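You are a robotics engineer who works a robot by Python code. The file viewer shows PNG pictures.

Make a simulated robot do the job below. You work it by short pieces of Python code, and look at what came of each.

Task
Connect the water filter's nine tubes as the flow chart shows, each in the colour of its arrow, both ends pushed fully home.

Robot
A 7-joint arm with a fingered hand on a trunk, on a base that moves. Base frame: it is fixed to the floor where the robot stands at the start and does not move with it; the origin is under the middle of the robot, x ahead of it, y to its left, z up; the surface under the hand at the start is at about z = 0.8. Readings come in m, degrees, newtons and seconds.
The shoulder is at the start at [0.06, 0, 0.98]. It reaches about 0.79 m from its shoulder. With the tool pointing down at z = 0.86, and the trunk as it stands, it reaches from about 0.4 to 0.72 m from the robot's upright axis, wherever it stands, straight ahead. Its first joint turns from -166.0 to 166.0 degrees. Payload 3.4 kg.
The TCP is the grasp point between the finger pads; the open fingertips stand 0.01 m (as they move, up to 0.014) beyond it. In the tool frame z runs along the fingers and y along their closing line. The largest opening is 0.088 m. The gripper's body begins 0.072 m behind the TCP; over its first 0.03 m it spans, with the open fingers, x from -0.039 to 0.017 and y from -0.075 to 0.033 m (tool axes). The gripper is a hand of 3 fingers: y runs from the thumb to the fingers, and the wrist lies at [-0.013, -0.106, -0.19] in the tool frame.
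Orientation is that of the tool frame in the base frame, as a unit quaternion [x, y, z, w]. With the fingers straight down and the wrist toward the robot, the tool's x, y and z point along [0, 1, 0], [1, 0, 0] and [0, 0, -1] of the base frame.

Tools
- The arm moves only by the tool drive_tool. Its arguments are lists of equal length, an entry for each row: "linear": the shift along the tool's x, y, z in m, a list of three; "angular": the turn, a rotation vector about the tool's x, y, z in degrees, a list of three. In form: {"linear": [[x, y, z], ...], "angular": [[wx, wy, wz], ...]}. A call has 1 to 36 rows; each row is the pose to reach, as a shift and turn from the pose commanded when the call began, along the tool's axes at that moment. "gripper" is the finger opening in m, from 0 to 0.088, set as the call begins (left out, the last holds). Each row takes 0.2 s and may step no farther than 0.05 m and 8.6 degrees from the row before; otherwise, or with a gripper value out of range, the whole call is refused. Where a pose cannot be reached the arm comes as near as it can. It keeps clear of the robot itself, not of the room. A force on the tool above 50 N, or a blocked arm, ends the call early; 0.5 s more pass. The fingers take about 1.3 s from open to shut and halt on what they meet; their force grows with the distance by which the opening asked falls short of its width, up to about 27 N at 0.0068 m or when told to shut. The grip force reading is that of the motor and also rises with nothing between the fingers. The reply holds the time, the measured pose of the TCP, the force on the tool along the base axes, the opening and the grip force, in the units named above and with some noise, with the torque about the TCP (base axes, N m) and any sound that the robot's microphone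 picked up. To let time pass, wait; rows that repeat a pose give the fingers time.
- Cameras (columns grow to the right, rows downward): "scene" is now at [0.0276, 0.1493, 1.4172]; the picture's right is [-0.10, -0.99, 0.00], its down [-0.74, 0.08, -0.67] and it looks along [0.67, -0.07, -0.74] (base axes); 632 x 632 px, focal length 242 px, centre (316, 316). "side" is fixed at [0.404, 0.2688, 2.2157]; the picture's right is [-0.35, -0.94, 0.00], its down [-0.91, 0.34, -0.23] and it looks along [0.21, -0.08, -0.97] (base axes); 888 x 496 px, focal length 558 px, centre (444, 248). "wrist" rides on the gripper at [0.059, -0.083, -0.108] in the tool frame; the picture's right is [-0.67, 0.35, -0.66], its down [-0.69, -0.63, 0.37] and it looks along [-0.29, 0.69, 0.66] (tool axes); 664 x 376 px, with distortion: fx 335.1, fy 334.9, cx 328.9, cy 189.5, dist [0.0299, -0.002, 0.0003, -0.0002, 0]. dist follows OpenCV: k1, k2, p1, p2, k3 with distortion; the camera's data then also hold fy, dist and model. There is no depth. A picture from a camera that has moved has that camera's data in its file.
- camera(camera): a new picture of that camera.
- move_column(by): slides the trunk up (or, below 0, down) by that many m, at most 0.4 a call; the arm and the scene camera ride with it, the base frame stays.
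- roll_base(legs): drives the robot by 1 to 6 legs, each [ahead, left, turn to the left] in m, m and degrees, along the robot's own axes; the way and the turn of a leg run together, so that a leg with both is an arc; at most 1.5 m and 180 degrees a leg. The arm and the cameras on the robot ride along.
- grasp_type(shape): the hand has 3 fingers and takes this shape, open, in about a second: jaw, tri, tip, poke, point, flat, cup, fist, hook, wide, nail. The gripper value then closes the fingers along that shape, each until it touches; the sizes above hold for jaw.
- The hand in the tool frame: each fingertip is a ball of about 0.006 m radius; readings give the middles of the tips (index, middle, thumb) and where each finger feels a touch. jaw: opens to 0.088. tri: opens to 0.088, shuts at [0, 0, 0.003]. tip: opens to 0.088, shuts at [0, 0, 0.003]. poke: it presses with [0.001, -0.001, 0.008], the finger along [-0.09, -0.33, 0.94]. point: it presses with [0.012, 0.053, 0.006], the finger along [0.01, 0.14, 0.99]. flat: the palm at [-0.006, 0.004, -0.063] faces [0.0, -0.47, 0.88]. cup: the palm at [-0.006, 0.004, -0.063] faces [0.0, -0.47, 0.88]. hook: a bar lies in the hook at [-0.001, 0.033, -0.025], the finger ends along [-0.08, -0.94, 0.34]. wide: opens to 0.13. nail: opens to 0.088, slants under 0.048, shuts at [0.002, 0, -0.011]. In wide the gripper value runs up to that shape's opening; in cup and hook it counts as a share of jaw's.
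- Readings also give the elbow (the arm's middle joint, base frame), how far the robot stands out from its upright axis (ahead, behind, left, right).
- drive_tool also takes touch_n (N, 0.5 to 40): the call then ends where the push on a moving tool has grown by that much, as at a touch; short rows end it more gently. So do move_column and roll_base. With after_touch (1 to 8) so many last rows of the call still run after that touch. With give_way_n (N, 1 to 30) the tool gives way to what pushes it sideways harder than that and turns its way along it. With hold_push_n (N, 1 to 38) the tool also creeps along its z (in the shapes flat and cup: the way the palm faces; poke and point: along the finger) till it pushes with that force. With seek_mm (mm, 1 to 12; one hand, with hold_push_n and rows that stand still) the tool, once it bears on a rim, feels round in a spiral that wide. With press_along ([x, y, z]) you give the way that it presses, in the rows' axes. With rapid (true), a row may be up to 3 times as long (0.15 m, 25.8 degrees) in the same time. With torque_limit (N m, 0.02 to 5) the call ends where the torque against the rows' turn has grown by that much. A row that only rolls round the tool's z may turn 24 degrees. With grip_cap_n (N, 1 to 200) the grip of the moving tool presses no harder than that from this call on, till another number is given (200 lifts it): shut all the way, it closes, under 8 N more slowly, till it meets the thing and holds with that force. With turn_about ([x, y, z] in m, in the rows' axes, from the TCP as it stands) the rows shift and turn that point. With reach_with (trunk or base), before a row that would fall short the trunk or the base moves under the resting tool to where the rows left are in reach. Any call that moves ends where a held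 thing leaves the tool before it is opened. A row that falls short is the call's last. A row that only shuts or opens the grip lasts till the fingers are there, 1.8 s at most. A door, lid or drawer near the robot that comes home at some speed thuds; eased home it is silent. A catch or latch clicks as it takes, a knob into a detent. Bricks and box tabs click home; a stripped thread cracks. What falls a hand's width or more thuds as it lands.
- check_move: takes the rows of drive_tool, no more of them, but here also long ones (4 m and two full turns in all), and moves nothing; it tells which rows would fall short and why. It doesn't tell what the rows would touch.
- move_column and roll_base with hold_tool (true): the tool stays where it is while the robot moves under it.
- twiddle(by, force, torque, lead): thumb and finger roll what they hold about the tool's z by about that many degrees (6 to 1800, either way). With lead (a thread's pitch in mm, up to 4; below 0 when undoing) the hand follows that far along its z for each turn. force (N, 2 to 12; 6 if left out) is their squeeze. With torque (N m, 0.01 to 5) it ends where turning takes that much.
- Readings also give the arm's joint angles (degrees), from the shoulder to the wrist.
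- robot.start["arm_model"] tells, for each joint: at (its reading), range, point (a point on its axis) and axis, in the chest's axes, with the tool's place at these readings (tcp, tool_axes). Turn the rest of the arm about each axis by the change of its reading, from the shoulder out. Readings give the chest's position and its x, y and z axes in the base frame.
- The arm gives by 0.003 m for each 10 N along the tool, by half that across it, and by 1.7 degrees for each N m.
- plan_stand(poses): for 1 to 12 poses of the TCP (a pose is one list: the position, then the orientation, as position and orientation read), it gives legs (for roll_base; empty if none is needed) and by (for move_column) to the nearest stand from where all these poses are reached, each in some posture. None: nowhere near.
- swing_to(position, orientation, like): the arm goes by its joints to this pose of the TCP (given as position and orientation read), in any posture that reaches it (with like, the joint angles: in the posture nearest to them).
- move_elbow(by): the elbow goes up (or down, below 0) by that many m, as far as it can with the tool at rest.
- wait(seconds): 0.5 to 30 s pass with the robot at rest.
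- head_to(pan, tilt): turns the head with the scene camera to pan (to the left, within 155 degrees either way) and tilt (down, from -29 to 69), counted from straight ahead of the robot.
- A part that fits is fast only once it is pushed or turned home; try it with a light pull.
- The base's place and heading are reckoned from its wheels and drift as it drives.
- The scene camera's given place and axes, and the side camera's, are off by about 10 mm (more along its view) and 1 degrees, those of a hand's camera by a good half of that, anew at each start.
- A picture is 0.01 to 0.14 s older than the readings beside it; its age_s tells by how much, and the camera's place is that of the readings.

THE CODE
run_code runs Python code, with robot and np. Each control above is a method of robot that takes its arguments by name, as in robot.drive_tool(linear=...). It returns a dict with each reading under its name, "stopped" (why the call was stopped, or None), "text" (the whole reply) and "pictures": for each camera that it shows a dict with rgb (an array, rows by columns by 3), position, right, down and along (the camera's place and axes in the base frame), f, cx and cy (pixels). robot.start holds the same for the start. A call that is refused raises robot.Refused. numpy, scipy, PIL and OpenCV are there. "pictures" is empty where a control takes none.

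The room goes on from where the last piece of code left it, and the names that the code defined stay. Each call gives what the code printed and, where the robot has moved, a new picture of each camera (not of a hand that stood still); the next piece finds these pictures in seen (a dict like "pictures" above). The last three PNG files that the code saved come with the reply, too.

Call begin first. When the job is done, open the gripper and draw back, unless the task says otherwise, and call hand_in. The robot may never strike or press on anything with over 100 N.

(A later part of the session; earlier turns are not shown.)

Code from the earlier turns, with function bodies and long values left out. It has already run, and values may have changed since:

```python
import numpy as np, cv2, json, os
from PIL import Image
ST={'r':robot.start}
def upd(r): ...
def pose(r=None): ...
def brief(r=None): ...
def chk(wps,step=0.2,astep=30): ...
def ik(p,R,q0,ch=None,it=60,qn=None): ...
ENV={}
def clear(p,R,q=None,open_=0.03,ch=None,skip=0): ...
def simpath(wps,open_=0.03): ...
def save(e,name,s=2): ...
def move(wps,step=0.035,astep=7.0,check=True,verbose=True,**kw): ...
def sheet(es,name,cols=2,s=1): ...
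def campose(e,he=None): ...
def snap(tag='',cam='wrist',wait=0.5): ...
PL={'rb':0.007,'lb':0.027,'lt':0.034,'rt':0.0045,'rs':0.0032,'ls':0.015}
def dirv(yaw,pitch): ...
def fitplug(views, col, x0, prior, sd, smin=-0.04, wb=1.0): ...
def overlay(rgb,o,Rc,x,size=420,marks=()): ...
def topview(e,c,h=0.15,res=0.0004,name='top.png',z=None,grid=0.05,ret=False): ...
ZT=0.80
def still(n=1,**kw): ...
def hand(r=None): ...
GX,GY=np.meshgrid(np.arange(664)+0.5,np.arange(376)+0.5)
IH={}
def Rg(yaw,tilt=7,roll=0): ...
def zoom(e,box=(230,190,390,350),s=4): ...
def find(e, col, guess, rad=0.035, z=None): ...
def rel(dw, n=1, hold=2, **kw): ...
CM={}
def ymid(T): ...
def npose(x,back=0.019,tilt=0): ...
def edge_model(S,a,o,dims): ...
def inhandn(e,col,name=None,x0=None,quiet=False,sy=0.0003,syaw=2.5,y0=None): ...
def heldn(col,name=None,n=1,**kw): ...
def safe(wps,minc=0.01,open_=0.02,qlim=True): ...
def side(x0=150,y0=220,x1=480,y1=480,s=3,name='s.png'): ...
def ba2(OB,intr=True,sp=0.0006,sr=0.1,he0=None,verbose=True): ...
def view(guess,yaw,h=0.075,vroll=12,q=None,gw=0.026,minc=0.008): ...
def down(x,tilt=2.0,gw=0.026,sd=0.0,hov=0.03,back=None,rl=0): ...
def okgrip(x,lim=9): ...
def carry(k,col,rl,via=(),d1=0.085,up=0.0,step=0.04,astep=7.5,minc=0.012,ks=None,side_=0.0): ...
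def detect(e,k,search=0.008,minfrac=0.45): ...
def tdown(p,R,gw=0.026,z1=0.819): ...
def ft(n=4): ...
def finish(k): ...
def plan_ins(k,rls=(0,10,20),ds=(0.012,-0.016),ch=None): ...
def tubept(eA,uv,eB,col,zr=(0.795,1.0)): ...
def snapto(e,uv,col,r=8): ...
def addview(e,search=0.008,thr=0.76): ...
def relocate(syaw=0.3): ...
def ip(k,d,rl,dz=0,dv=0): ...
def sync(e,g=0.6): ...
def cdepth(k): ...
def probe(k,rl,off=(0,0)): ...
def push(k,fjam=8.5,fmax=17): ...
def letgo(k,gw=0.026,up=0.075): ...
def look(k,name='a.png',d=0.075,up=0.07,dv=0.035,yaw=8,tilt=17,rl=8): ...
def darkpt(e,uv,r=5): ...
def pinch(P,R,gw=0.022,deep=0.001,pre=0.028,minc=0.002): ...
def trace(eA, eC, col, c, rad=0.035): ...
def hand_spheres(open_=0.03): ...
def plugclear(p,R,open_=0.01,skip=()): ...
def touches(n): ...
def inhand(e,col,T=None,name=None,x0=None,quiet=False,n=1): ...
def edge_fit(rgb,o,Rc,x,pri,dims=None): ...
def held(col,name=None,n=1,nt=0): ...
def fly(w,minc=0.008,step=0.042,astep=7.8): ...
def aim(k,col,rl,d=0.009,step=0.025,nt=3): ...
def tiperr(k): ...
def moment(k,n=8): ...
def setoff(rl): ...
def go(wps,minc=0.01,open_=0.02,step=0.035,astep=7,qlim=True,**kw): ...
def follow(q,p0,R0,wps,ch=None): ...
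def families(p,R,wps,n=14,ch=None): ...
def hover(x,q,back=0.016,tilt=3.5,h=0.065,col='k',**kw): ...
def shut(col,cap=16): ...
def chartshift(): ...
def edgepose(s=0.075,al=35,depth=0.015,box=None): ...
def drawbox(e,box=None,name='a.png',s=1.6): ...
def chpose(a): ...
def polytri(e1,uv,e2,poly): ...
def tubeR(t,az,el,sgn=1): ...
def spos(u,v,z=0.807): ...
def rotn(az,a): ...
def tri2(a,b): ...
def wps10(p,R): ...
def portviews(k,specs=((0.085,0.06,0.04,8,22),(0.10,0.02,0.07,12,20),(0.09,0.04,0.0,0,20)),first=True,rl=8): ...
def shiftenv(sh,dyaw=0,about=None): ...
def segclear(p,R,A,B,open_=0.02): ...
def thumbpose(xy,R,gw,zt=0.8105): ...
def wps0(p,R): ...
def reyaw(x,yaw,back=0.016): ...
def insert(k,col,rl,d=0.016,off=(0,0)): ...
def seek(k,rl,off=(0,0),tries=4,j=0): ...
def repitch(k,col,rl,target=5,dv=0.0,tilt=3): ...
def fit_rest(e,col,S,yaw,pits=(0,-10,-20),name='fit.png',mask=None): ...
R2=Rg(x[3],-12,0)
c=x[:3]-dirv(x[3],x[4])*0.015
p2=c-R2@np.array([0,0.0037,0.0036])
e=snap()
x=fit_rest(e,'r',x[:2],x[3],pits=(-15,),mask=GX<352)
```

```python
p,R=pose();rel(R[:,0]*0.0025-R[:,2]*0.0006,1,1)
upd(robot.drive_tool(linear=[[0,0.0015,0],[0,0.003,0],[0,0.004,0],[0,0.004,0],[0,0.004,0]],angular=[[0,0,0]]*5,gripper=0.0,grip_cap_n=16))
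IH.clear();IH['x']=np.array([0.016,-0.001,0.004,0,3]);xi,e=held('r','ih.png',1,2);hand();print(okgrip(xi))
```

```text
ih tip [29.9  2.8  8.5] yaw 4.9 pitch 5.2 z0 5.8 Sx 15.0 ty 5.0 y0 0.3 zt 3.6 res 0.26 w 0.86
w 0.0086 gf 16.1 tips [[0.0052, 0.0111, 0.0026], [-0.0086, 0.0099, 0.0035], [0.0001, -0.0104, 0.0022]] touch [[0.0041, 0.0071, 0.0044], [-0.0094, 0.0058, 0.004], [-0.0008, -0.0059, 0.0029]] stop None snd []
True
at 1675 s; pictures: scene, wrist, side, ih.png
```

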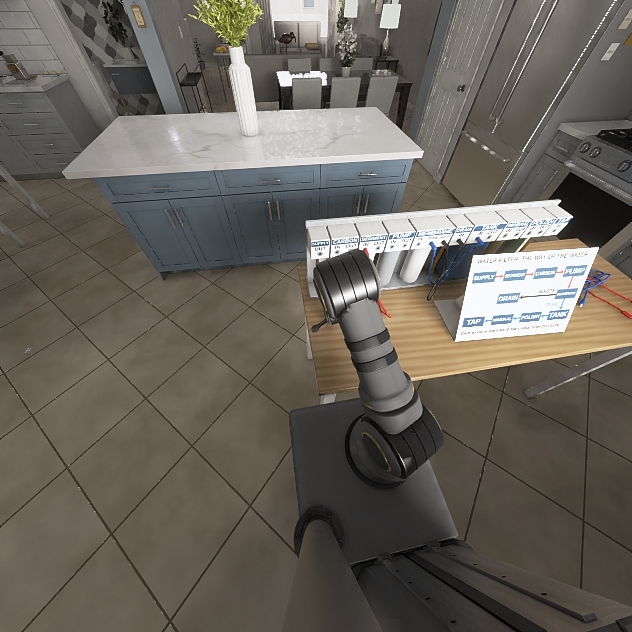

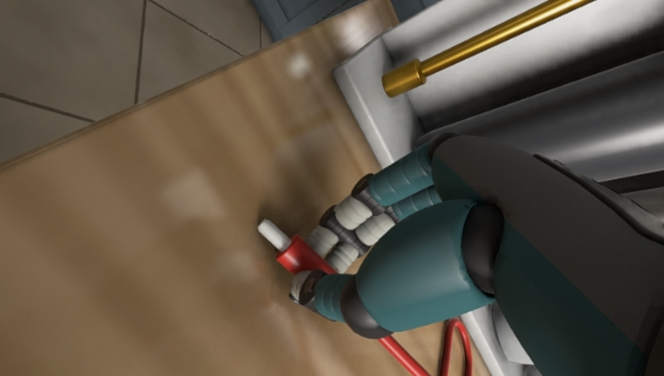

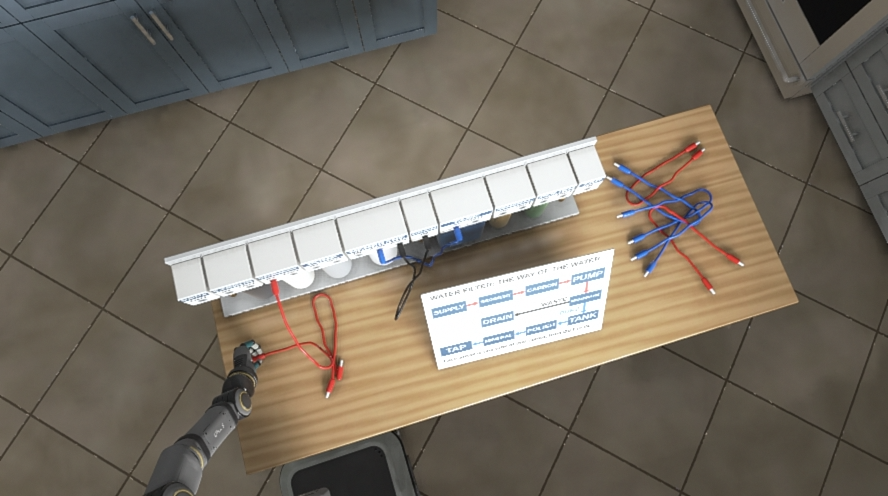

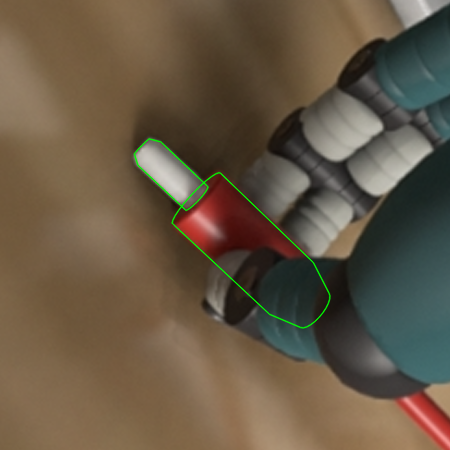

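```python
p,R=pose()
still(2,gripper=0.0165);rel(R[:,2]*0.0018,1,1)
xi=shut('r');hand();print(okgrip(xi))
```

```text
ih tip [30.9  0.7  6.9] yaw 1.9 pitch 1.6 z0 6.0 Sx 15.9 ty 2.5 y0 -0.2 zt 3.5 res 0.40 w 0.88
w 0.0077 gf 16.4 tips [[0.0062, 0.0099, 0.0029], [-0.0091, 0.01, 0.0047], [0.0001, -0.0096, 0.0025]] touch [[0.0061, 0.0068, 0.0035], [-0.009, 0.0062, 0.0044], [0.0001, -0.0072, 0.0024]] stop None snd []
True
at 1680 s; pictures: scene, wrist, side, ih.png
```

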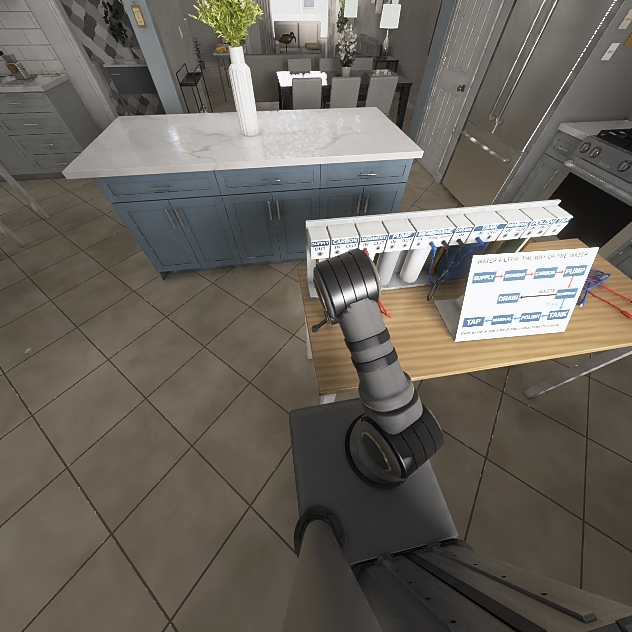

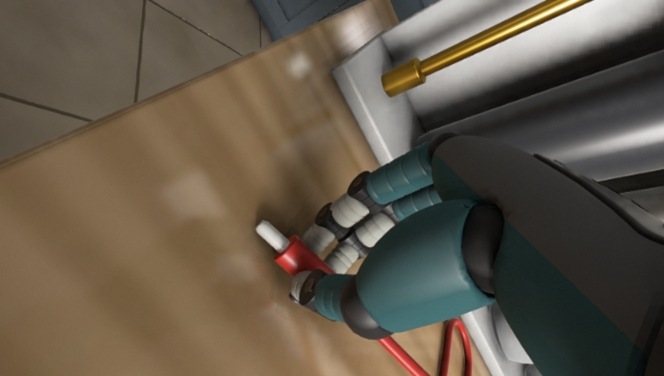

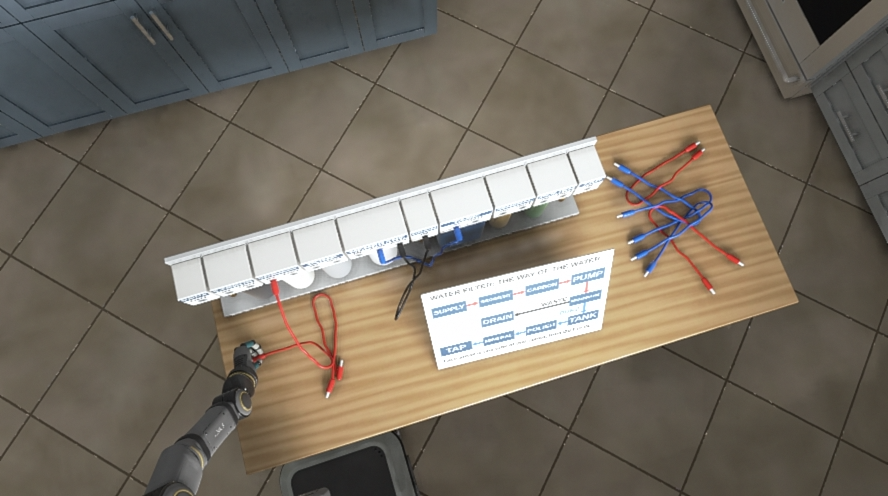

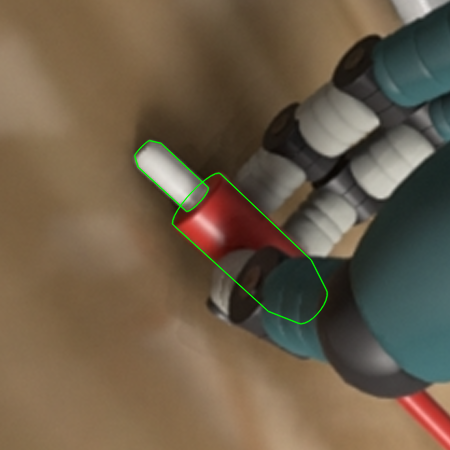

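```python
p,R=pose();setoff(12)
fly([(p+[0,0,0.03],R),(np.array([0.60,0.67,0.90]),Rg(50,0,0)),ip(0,0.07,12,-0.04),ip(0,0.02,12)])
xi,e=held('r','ih.png',1,1);CM['c']=e['tp']
if xi is not None and IH['w']>0.6:
    r_=insert(0,'r',12,d=0.016,off=(0,0));print(r_)
```

```text
({'table': 0.0256, 'unit': 0.0374, 'chart': 0.3818}, 0.0, array([-44.,  64., -78.,  63.,  39.,  83.,  75.]), 25.6)
t 1683.3 p [0.6261 0.6802 0.9621] x [0.969 0.243 0.048] z [ 0.012  0.148 -0.989] F [1.0, 0.3, 1.0] w 0.0 gf 9.3 q [-64.3, 60.2, -77.1, 97.3, 37.4, 55.7, 58.7] stop stopped in row 14: the held thing left the tool; the commanded pose is now the measured one
Traceback (most recent call last):
  File "code303", line 2, in <module>
    fly([(p+[0,0,0.03],R),(np.array([0.60,0.67,0.90]),Rg(50,0,0)),ip(0,0.07,12,-0.04),ip(0,0.02,12)])
    ~~~^^^^^^^^^^^^^^^^^^^^^^^^^^^^^^^^^^^^^^^^^^^^^^^^^^^^^^^^^^^^^^^^^^^^^^^^^^^^^^^^^^^^^^^^^^^^^^
  File "code170", line 4, in fly
    r=move(w,step=step,astep=astep,verbose=False);assert not r['stopped'],r['stopped']
                                                         ^^^^^^^^^^^^^^^^
AssertionError: stopped in row 14: the held thing left the tool; the commanded pose is now the measured one
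at 1684 s; pictures: scene, wrist, side
```

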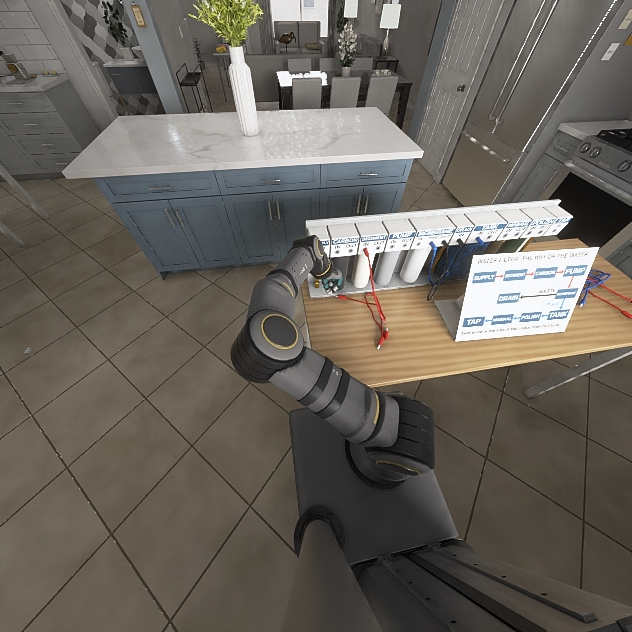

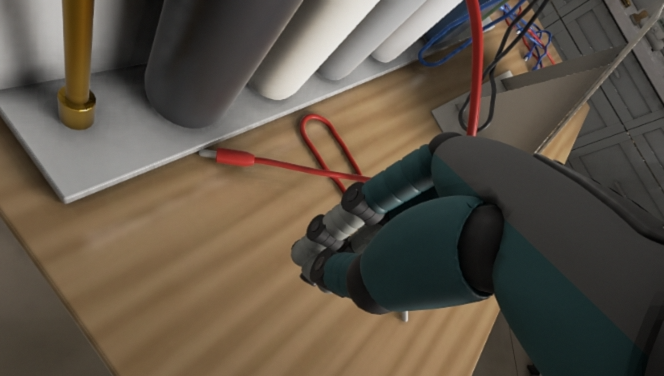

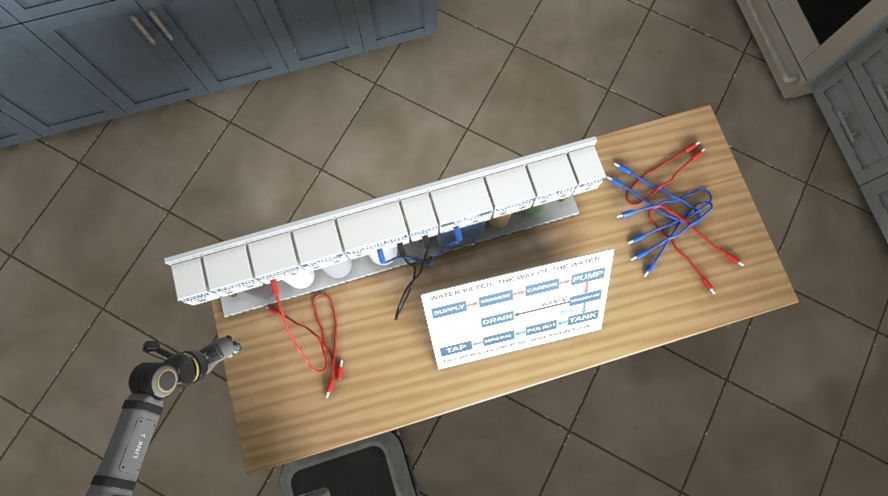

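```python
e=snap();print(find(e,'r',[0.715,0.62]))
topview(e,[0.65,0.58],0.15,0.0004)
print(ENV.keys())
```

```text
(1.6997230052947998, np.float64(0.7209999999999999), np.float64(0.6024999999999999), 54)
dict_keys(['table', 'unit', 'chart'])
at 1684 s; pictures: scene, wrist, side, top.png
```

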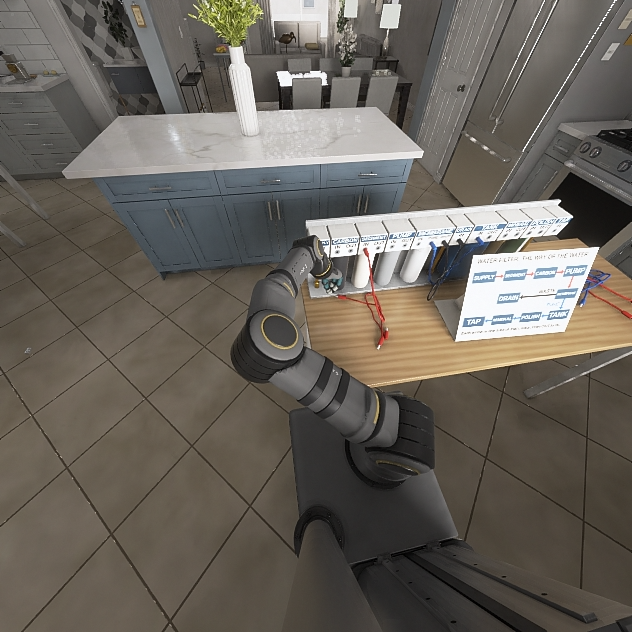

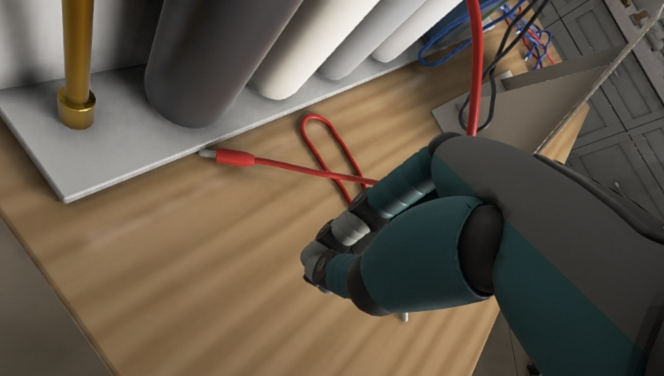

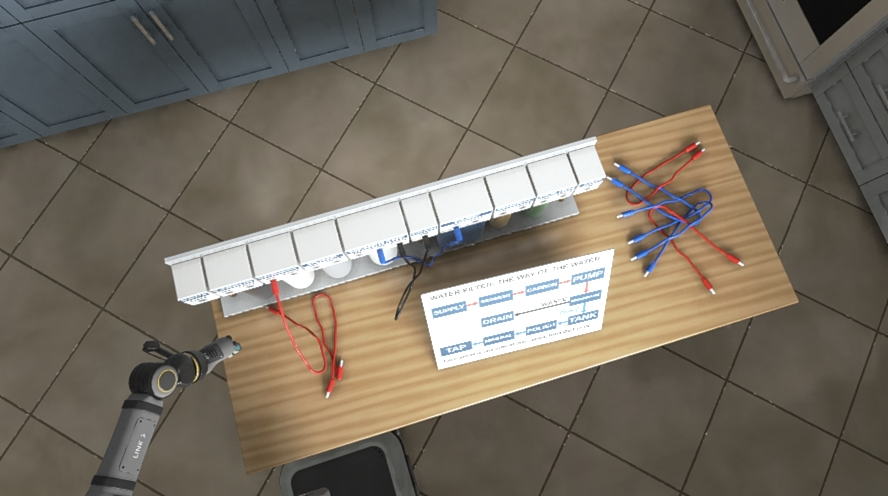

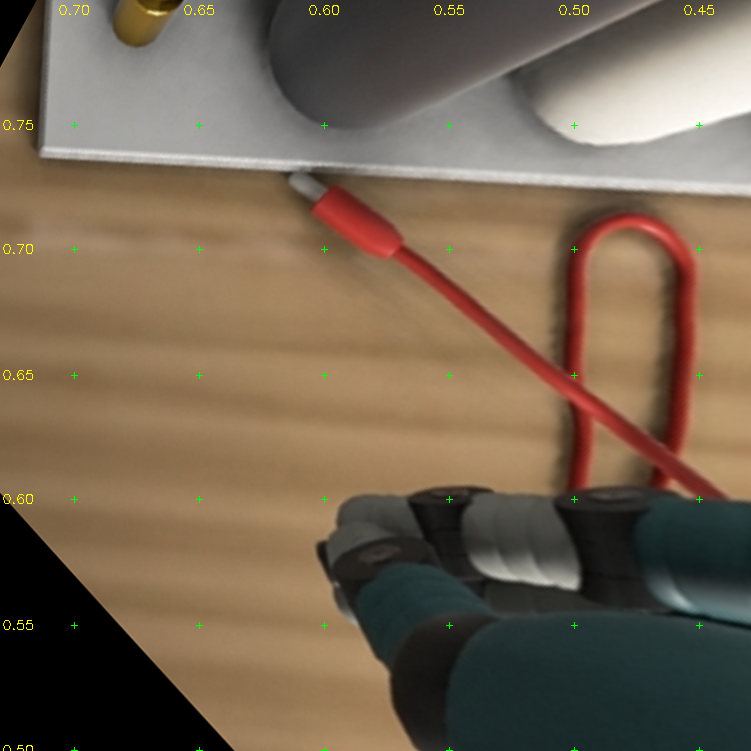

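```python
e0=e
w=[(np.array([0.64,0.63,0.89]),Rg(35,5,0)),(np.array([0.675,0.60,0.865]),Rg(50,5,0))]
print(simpath(w,0.024));go(w,qlim=False,gripper=0.024);e=snap();brief()
x=fit_rest(e,'r',[0.720,0.601],52,pits=(0,-15))
save(e,'a.png',2)
for tl in(-12,-5,3,12):
  for rl in (0,-8,8):
    R2=Rg(x[3],tl,rl);c=x[:3]-dirv(x[3],x[4])*0.015;p2=c-R2@np.array([0,0,0.0033]);q,er=ik(p2,R2,np.array(ST['r']['joint angles']))
    print(tl,rl,clear(p2,R2,q,0.020),round(er,4),q.round(0))
```

```text
({'table': 0.0592, 'unit': 0.0215, 'chart': 0.3307}, 0.0001, array([-29.,  49., -39., 103.,  43.,   7.,   7.]), 38.1)
t 1686.9 p [0.6758 0.6004 0.8654] x [0.639 0.764 0.089] z [ 0.06   0.065 -0.996] F [-0.3, 0.0, -0.1] w 0.0242 gf 0.1 q [-29.0, 48.5, -38.3, 102.2, 41.1, 6.9, 8.9] stop None
  [ 0.7217  0.6055  0.8082 51.632  -6.766 ] -> [ 0.7219  0.6045  0.8068 51.8578 -6.9663] res 0.40 w 0.84 c 28.8 low 0.0
  [ 0.7217  0.6053  0.808  50.8732 -8.0303] -> [ 0.7219  0.6045  0.8068 51.8587 -6.9646] res 0.40 w 0.84 c 28.9 low 0.0
in hand S [27.  32.  61.8] yaw -1.8 pitch 12.0
-12 0 {'table': 0.0059, 'unit': -0.0231, 'chart': 0.3738} 0.0 [-37.  78. -56.  77.  39.  27.  24.]
-12 -8 {'table': 0.0047, 'unit': -0.0179, 'chart': 0.3767} 0.0 [-44.  82. -60.  83.  42.  20.  28.]
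-12 8 {'table': 0.0036, 'unit': -0.0308, 'chart': 0.3687} 0.0 [-30.  77. -52.  69.  37.  36.  20.]
-5 0 {'table': 0.0065, 'unit': -0.02, 'chart': 0.3606} 0.0 [-33.  71. -49.  82.  41.  19.  18.]
-5 -8 {'table': 0.0047, 'unit': -0.0146, 'chart': 0.3651} 0.0001 [-40.  74. -52.  88.  44.  10.  21.]
-5 8 {'table': 0.0043, 'unit': -0.0259, 'chart': 0.351} 0.0001 [-27.  71. -46.  75.  39.  29.  16.]
3 0 {'table': 0.0064, 'unit': -0.0163, 'chart': 0.3412} 0.0 [-24.  63. -36.  87.  42.   9.  10.]
3 -8 {'table': 0.0047, 'unit': -0.0109, 'chart': 0.3511} 0.0 [-27.  63. -36.  93.  45.  -3.  10.]
3 8 {'table': 0.0042, 'unit': -0.0213, 'chart': 0.3273} 0.0 [-20.  64. -36.  80.  40.  21.  11.]
12 0 {'table': 0.005, 'unit': -0.0122, 'chart': 0.3156} 0.0 [ -5.  55. -13.  92.  40.  -3.   0.]
12 -8 {'table': 0.0047, 'unit': -0.0068, 'chart': 0.3286} 0.0 [ -4.  54.  -9.  97.  34. -17.   4.]
12 8 {'table': 0.0028, 'unit': -0.0171, 'chart': 0.3018} 0.0001 [ -7.  57. -20.  85.  42.  12.   2.]
at 1687 s; pictures: scene, wrist, side, fit.png, a.png
```

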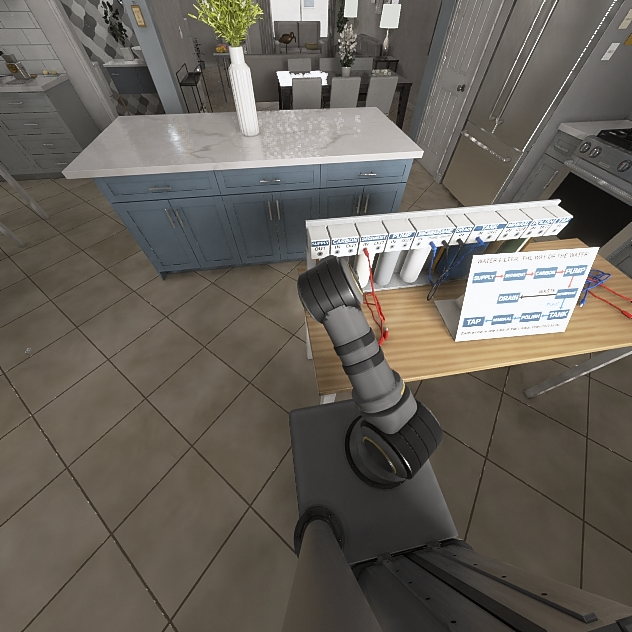

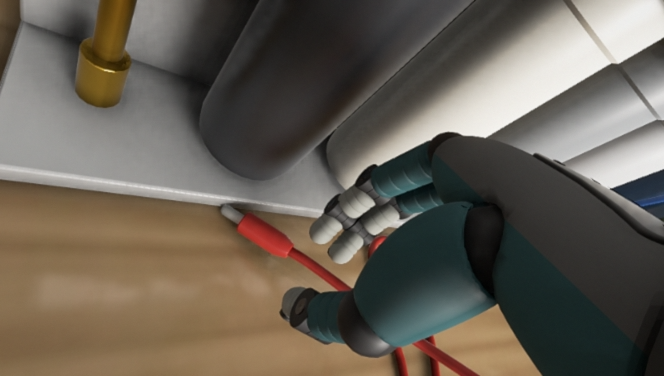

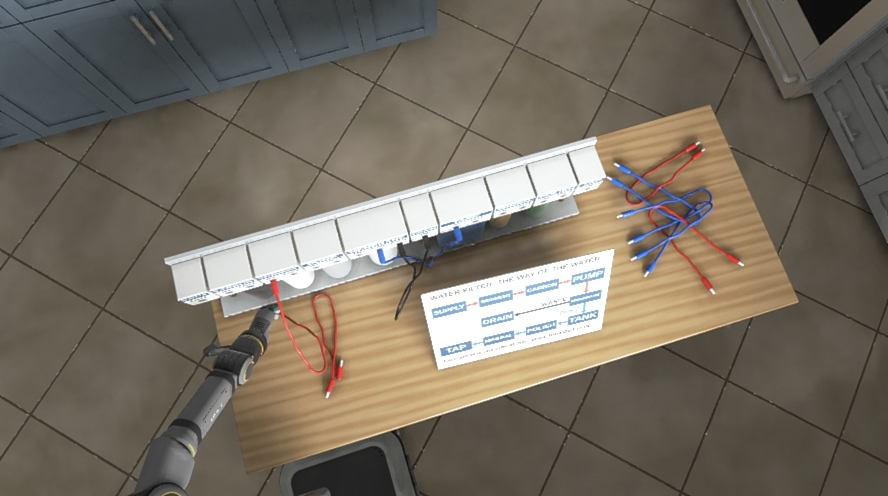

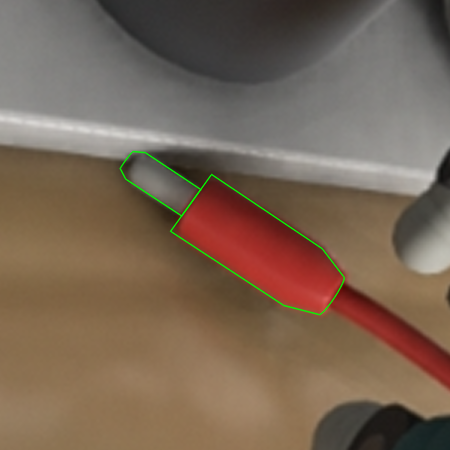

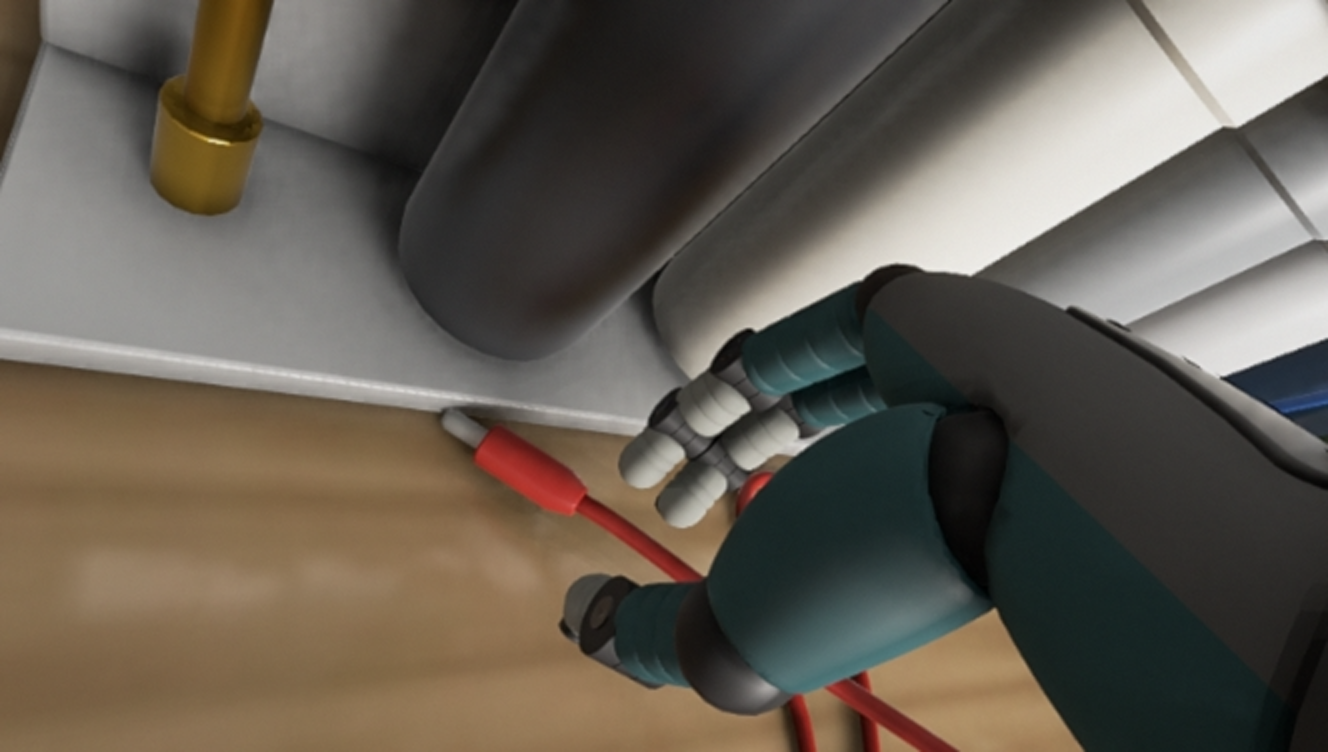

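```python
a=dirv(x[3],0);c=x[:3]-a*0.066
R2=Rg(52,3,0)
w=[(np.r_[c[:2],0.86],R2),(np.r_[c[:2],0.8135],R2)]
print(c,simpath(w,0.026),plugclear(*w[0]))
r=move(w[:1],gripper=0.028,verbose=False);e=snap();z1=zoom(e)
r=move(w[1:],step=0.012);hand();e=snap();sheet([z1,zoom(e)],'a.png',2)
```

```text
[0.6811 0.5526 0.8068] ({'table': 0.008, 'unit': 0.0104, 'chart': 0.2923}, 0.0, array([-12.,  55., -25.,  96.,  39.,   1.,   1.]), 46.5) {}
t 1689.6 p [0.6806 0.5528 0.8121] x [0.615 0.786 0.053] z [ 0.033  0.041 -0.999] F [0.3, 0.5, -0.2] w 0.0281 gf 0.1 q [-11.9, 54.9, -25.1, 95.4, 38.3, 0.5, 1.4] stop None
w 0.0281 gf 0.1 tips [[0.0053, 0.0193, 0.0034], [-0.0085, 0.0204, 0.003], [-0.0001, -0.0199, 0.0018]] touch None stop None snd []
at 1690 s; pictures: scene, wrist, side, a.png
```

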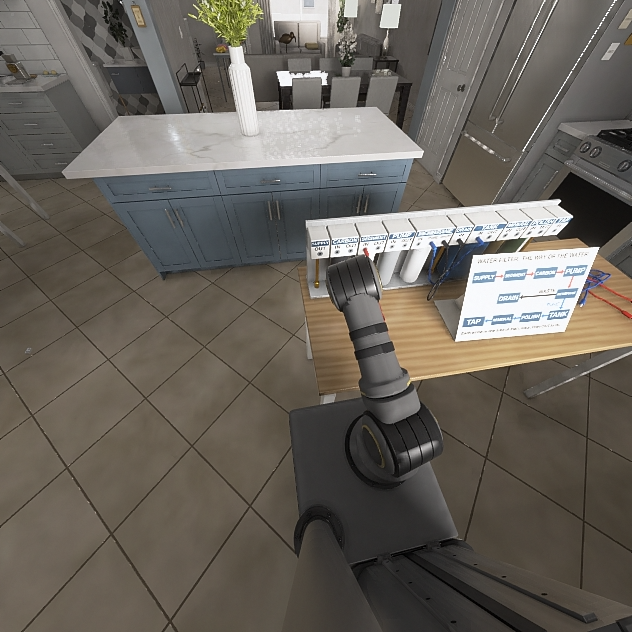

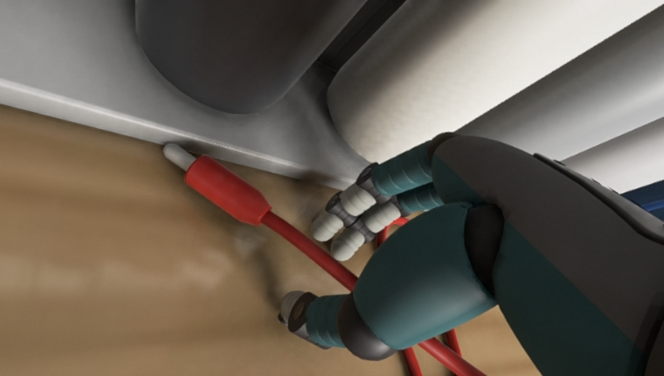

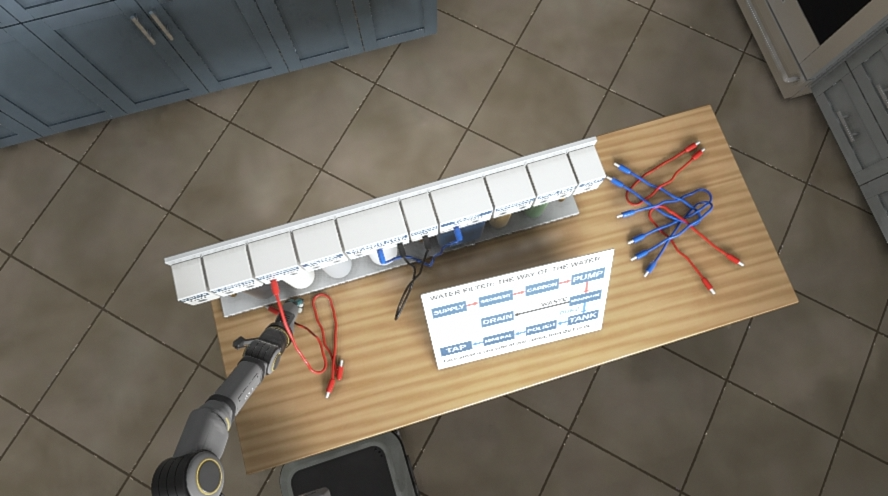

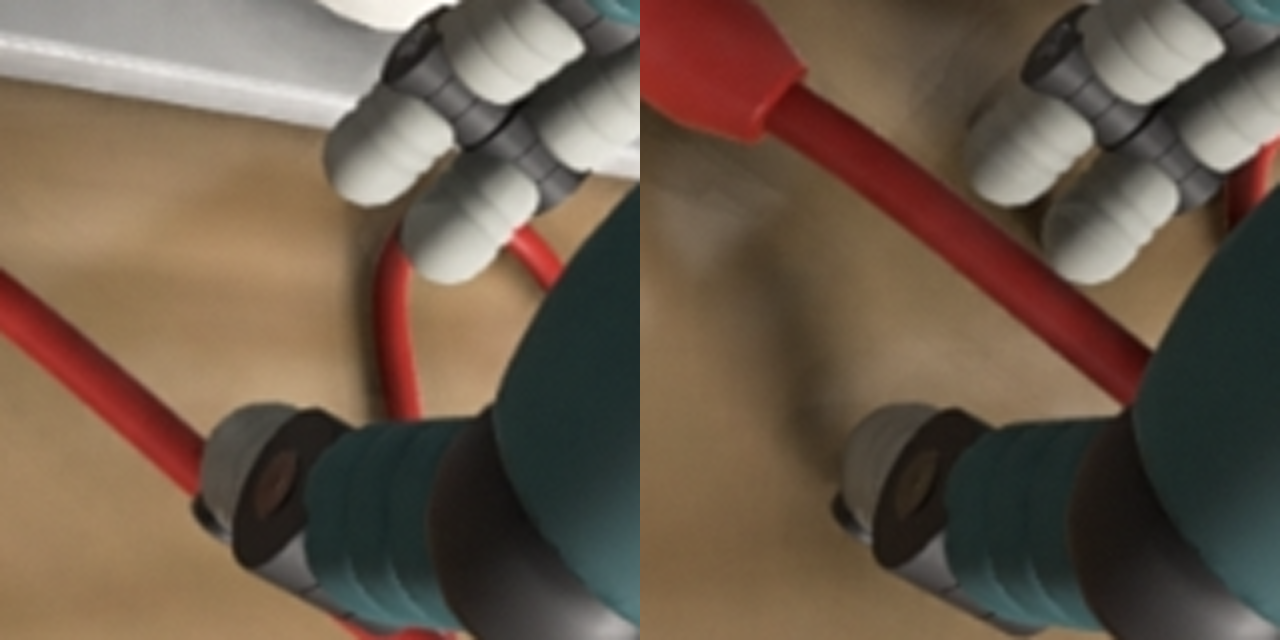

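```python
w=[(np.array([0.664,0.572,0.8135]),Rg(55,0,0)),(np.array([0.640,0.600,0.8135]),Rg(62,-2,0))]
print(simpath(w,0.026))
r=move(w,step=0.008);hand();e=snap();save(e,'a.png',2)
b=find(e,'r',[0.675,0.64]);print(b);x=fit_rest(e,'r',b[1:3],b[3],pits=(-8,))
```

```text
({'table': 0.0075, 'unit': 0.0188, 'chart': 0.3052}, 0.0, array([-17.,  48., -23., 108.,  33.,  -6.,  -3.]), 38.7)
t 1692.3 p [0.6425 0.5994 0.8135] x [ 0.473  0.88  -0.034] z [-0.014 -0.032 -0.999] F [0.6, 0.8, 0.2] w 0.028 gf 0.1 q [-17.4, 48.2, -22.8, 107.9, 33.2, -6.4, -2.2] stop None
w 0.028 gf 0.1 tips [[0.0053, 0.0193, 0.0034], [-0.0085, 0.0204, 0.003], [-0.0001, -0.0199, 0.0018]] touch None stop None snd []
(1.5705053806304932, np.float64(0.6970000000000001), np.float64(0.6405), 72)
  [  0.6967   0.6391   0.807   52.691  -23.8469] -> [  0.6951   0.6397   0.8089  52.1512 -24.2608] res 0.19 w 0.93 c 12.8 low 0.2
in hand S [61.1 27.6  1.9] yaw 9.5 pitch 22.3
at 1694 s; pictures: scene, wrist, side, a.png, fit.png
```

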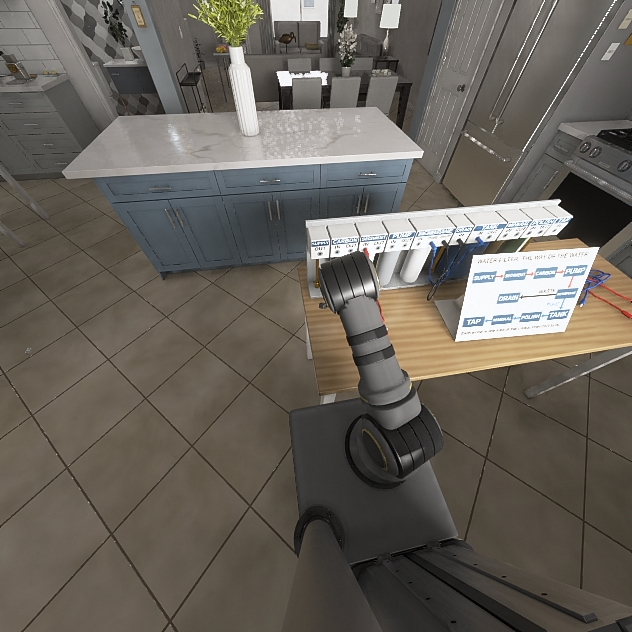

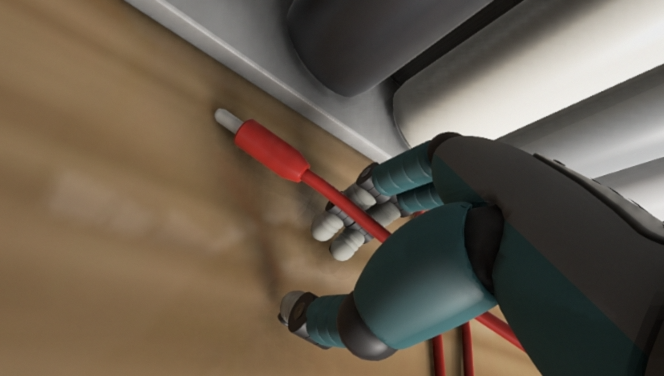

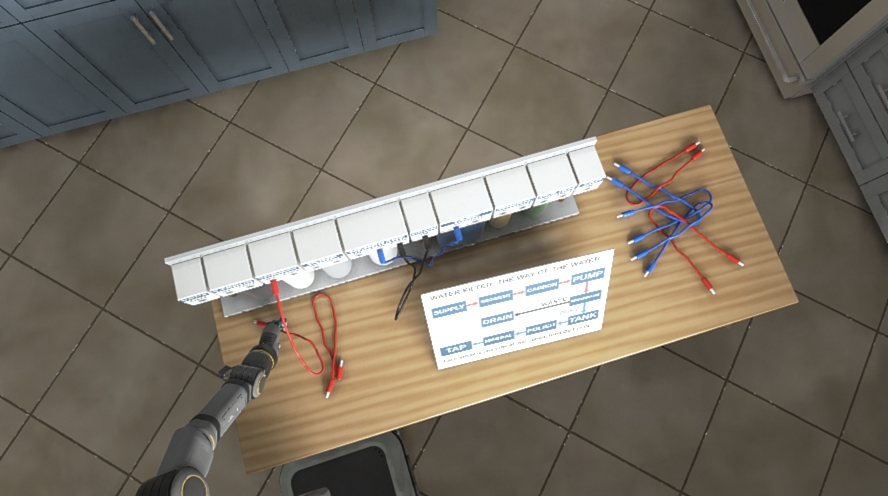

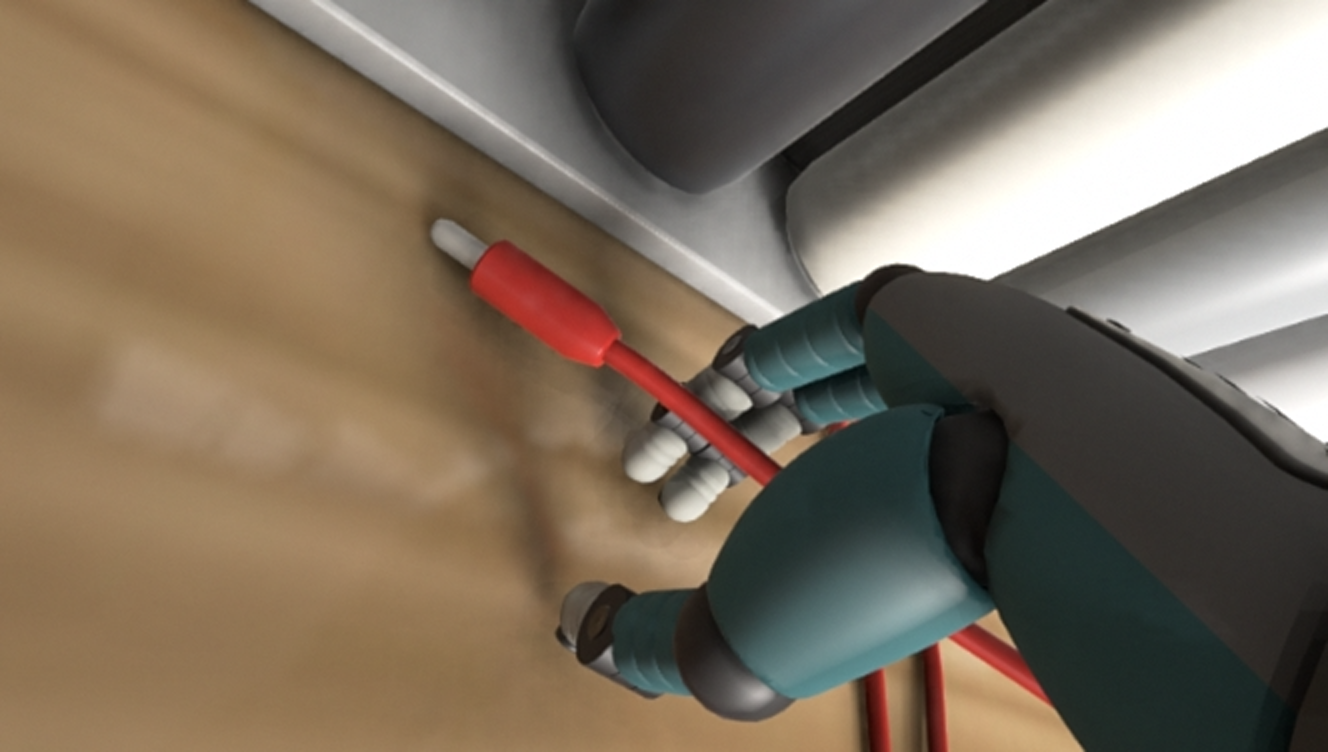

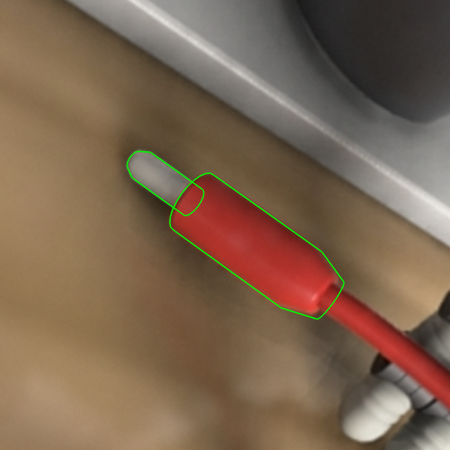

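```python
w=[(np.array([0.615,0.615,0.8135]),Rg(75,-6,0)),(np.array([0.590,0.625,0.8145]),Rg(88,-12,0))]
print(simpath(w,0.026))
r=move(w,step=0.008);hand();e=snap()
p,R=pose();g=p+R@np.array([0.05,0.015,0]);b=find(e,'r',g[:2]);print(b);x=fit_rest(e,'r',b[1:3],b[3],pits=(-8,-22))
```

```text
({'table': 0.008, 'unit': 0.0558, 'chart': 0.3368}, 0.0, array([-10.,  39., -12., 123.,  11., -19., -13.]), 24.0)
t 1696.3 p [0.5895 0.6253 0.8158] x [ 0.036  0.978 -0.205] z [-0.009 -0.205 -0.979] F [-0.1, -0.4, -0.5] w 0.028 gf 0.0 q [-7.6, 38.9, -9.7, 123.4, 13.7, -19.4, -16.5] stop None
w 0.028 gf 0.0 tips [[0.0053, 0.0193, 0.0034], [-0.0085, 0.0204, 0.003], [-0.0001, -0.0199, 0.0018]] touch None stop None snd []
(0.8918498158454895, np.float64(0.6162892541889211), np.float64(0.6365423418736029), -132)
  [   0.6212    0.6303    0.8071 -133.1357   15.781 ] -> [   0.6166    0.6343    0.8125 -116.6376   12.7387] res 0.47 w 0.49 c 53.3 low -0.1
  [   0.6221    0.6287    0.8062 -120.9216    6.3406] -> [   0.6185    0.6326    0.8106 -112.4922    8.0769] res 0.43 w 0.47 c 50.7 low 0.1
in hand S [ 9.5 29.6  3.3] yaw -159.8 pitch 3.1
at 1697 s; pictures: scene, wrist, side, fit.png
```

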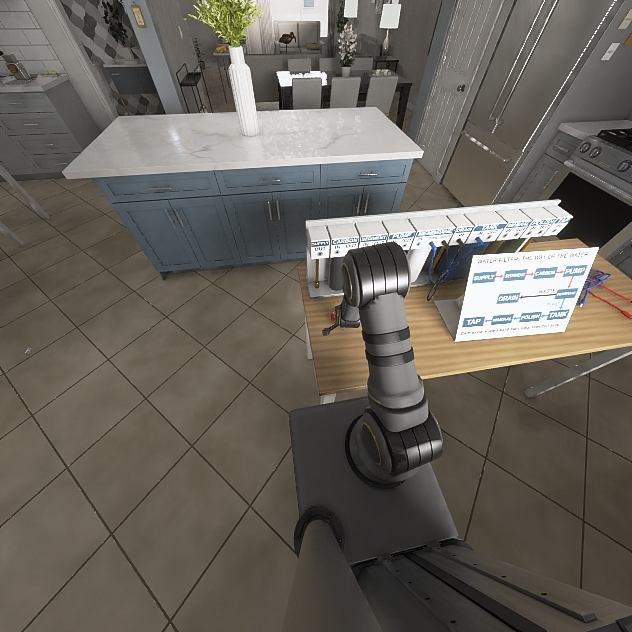

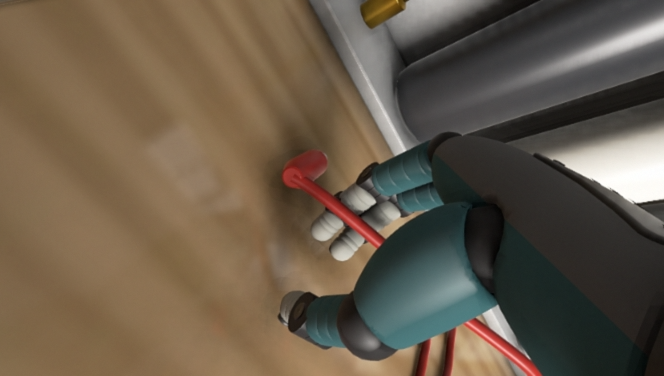

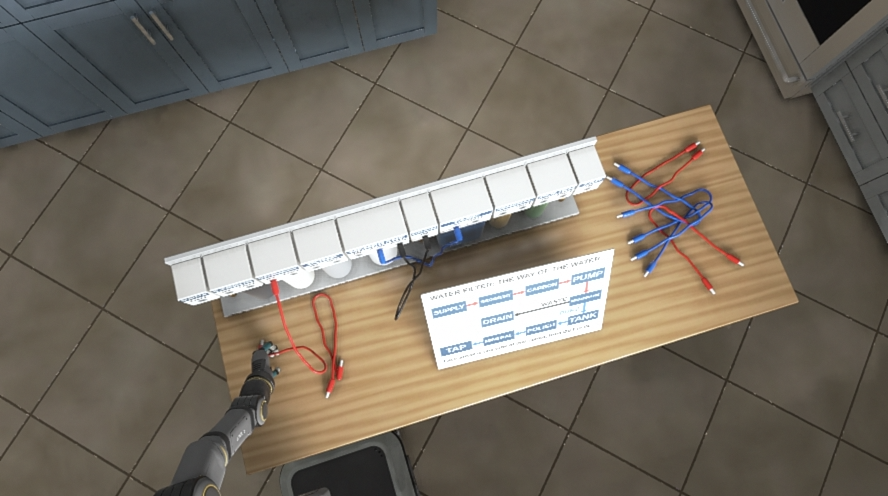

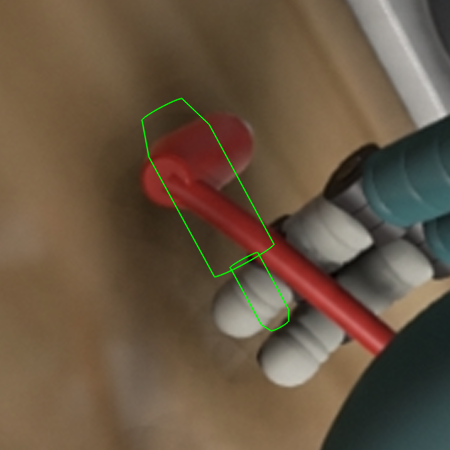

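```python
outs=[]
for t in ([0.603,0.614,0.8145],[0.616,0.606,0.8145]):
    r=move((np.array(t),Rg(85,-12,0)),step=0.005,verbose=False);e=snap();outs.append(e)
sheet(outs,'a.png',2)
p,R=pose();g=p+R@np.array([0.05,0.02,0]);b=find(e,'r',g[:2]);print(b);x=fit_rest(e,'r',b[1:3],b[3],pits=(-8,-22))
```

```text
(1.554271936416626, np.float64(0.6739880321540641), np.float64(0.6383411325744959), 12)
  [ 0.6687  0.6387  0.8079 12.0089 -0.3415] -> [ 0.6697  0.6384  0.8073 12.8233  0.5649] res 0.27 w 0.75 c 22.7 low 0.2
  [ 0.6686  0.6387  0.8079 11.8837 -0.4854] -> [ 0.6697  0.6384  0.8073 12.8234  0.565 ] res 0.27 w 0.75 c 22.6 low 0.2
in hand S [38.4 49.3 -1.9] yaw 72.5 pitch -4.3
at 1701 s; pictures: scene, wrist, side, a.png, fit.png
```

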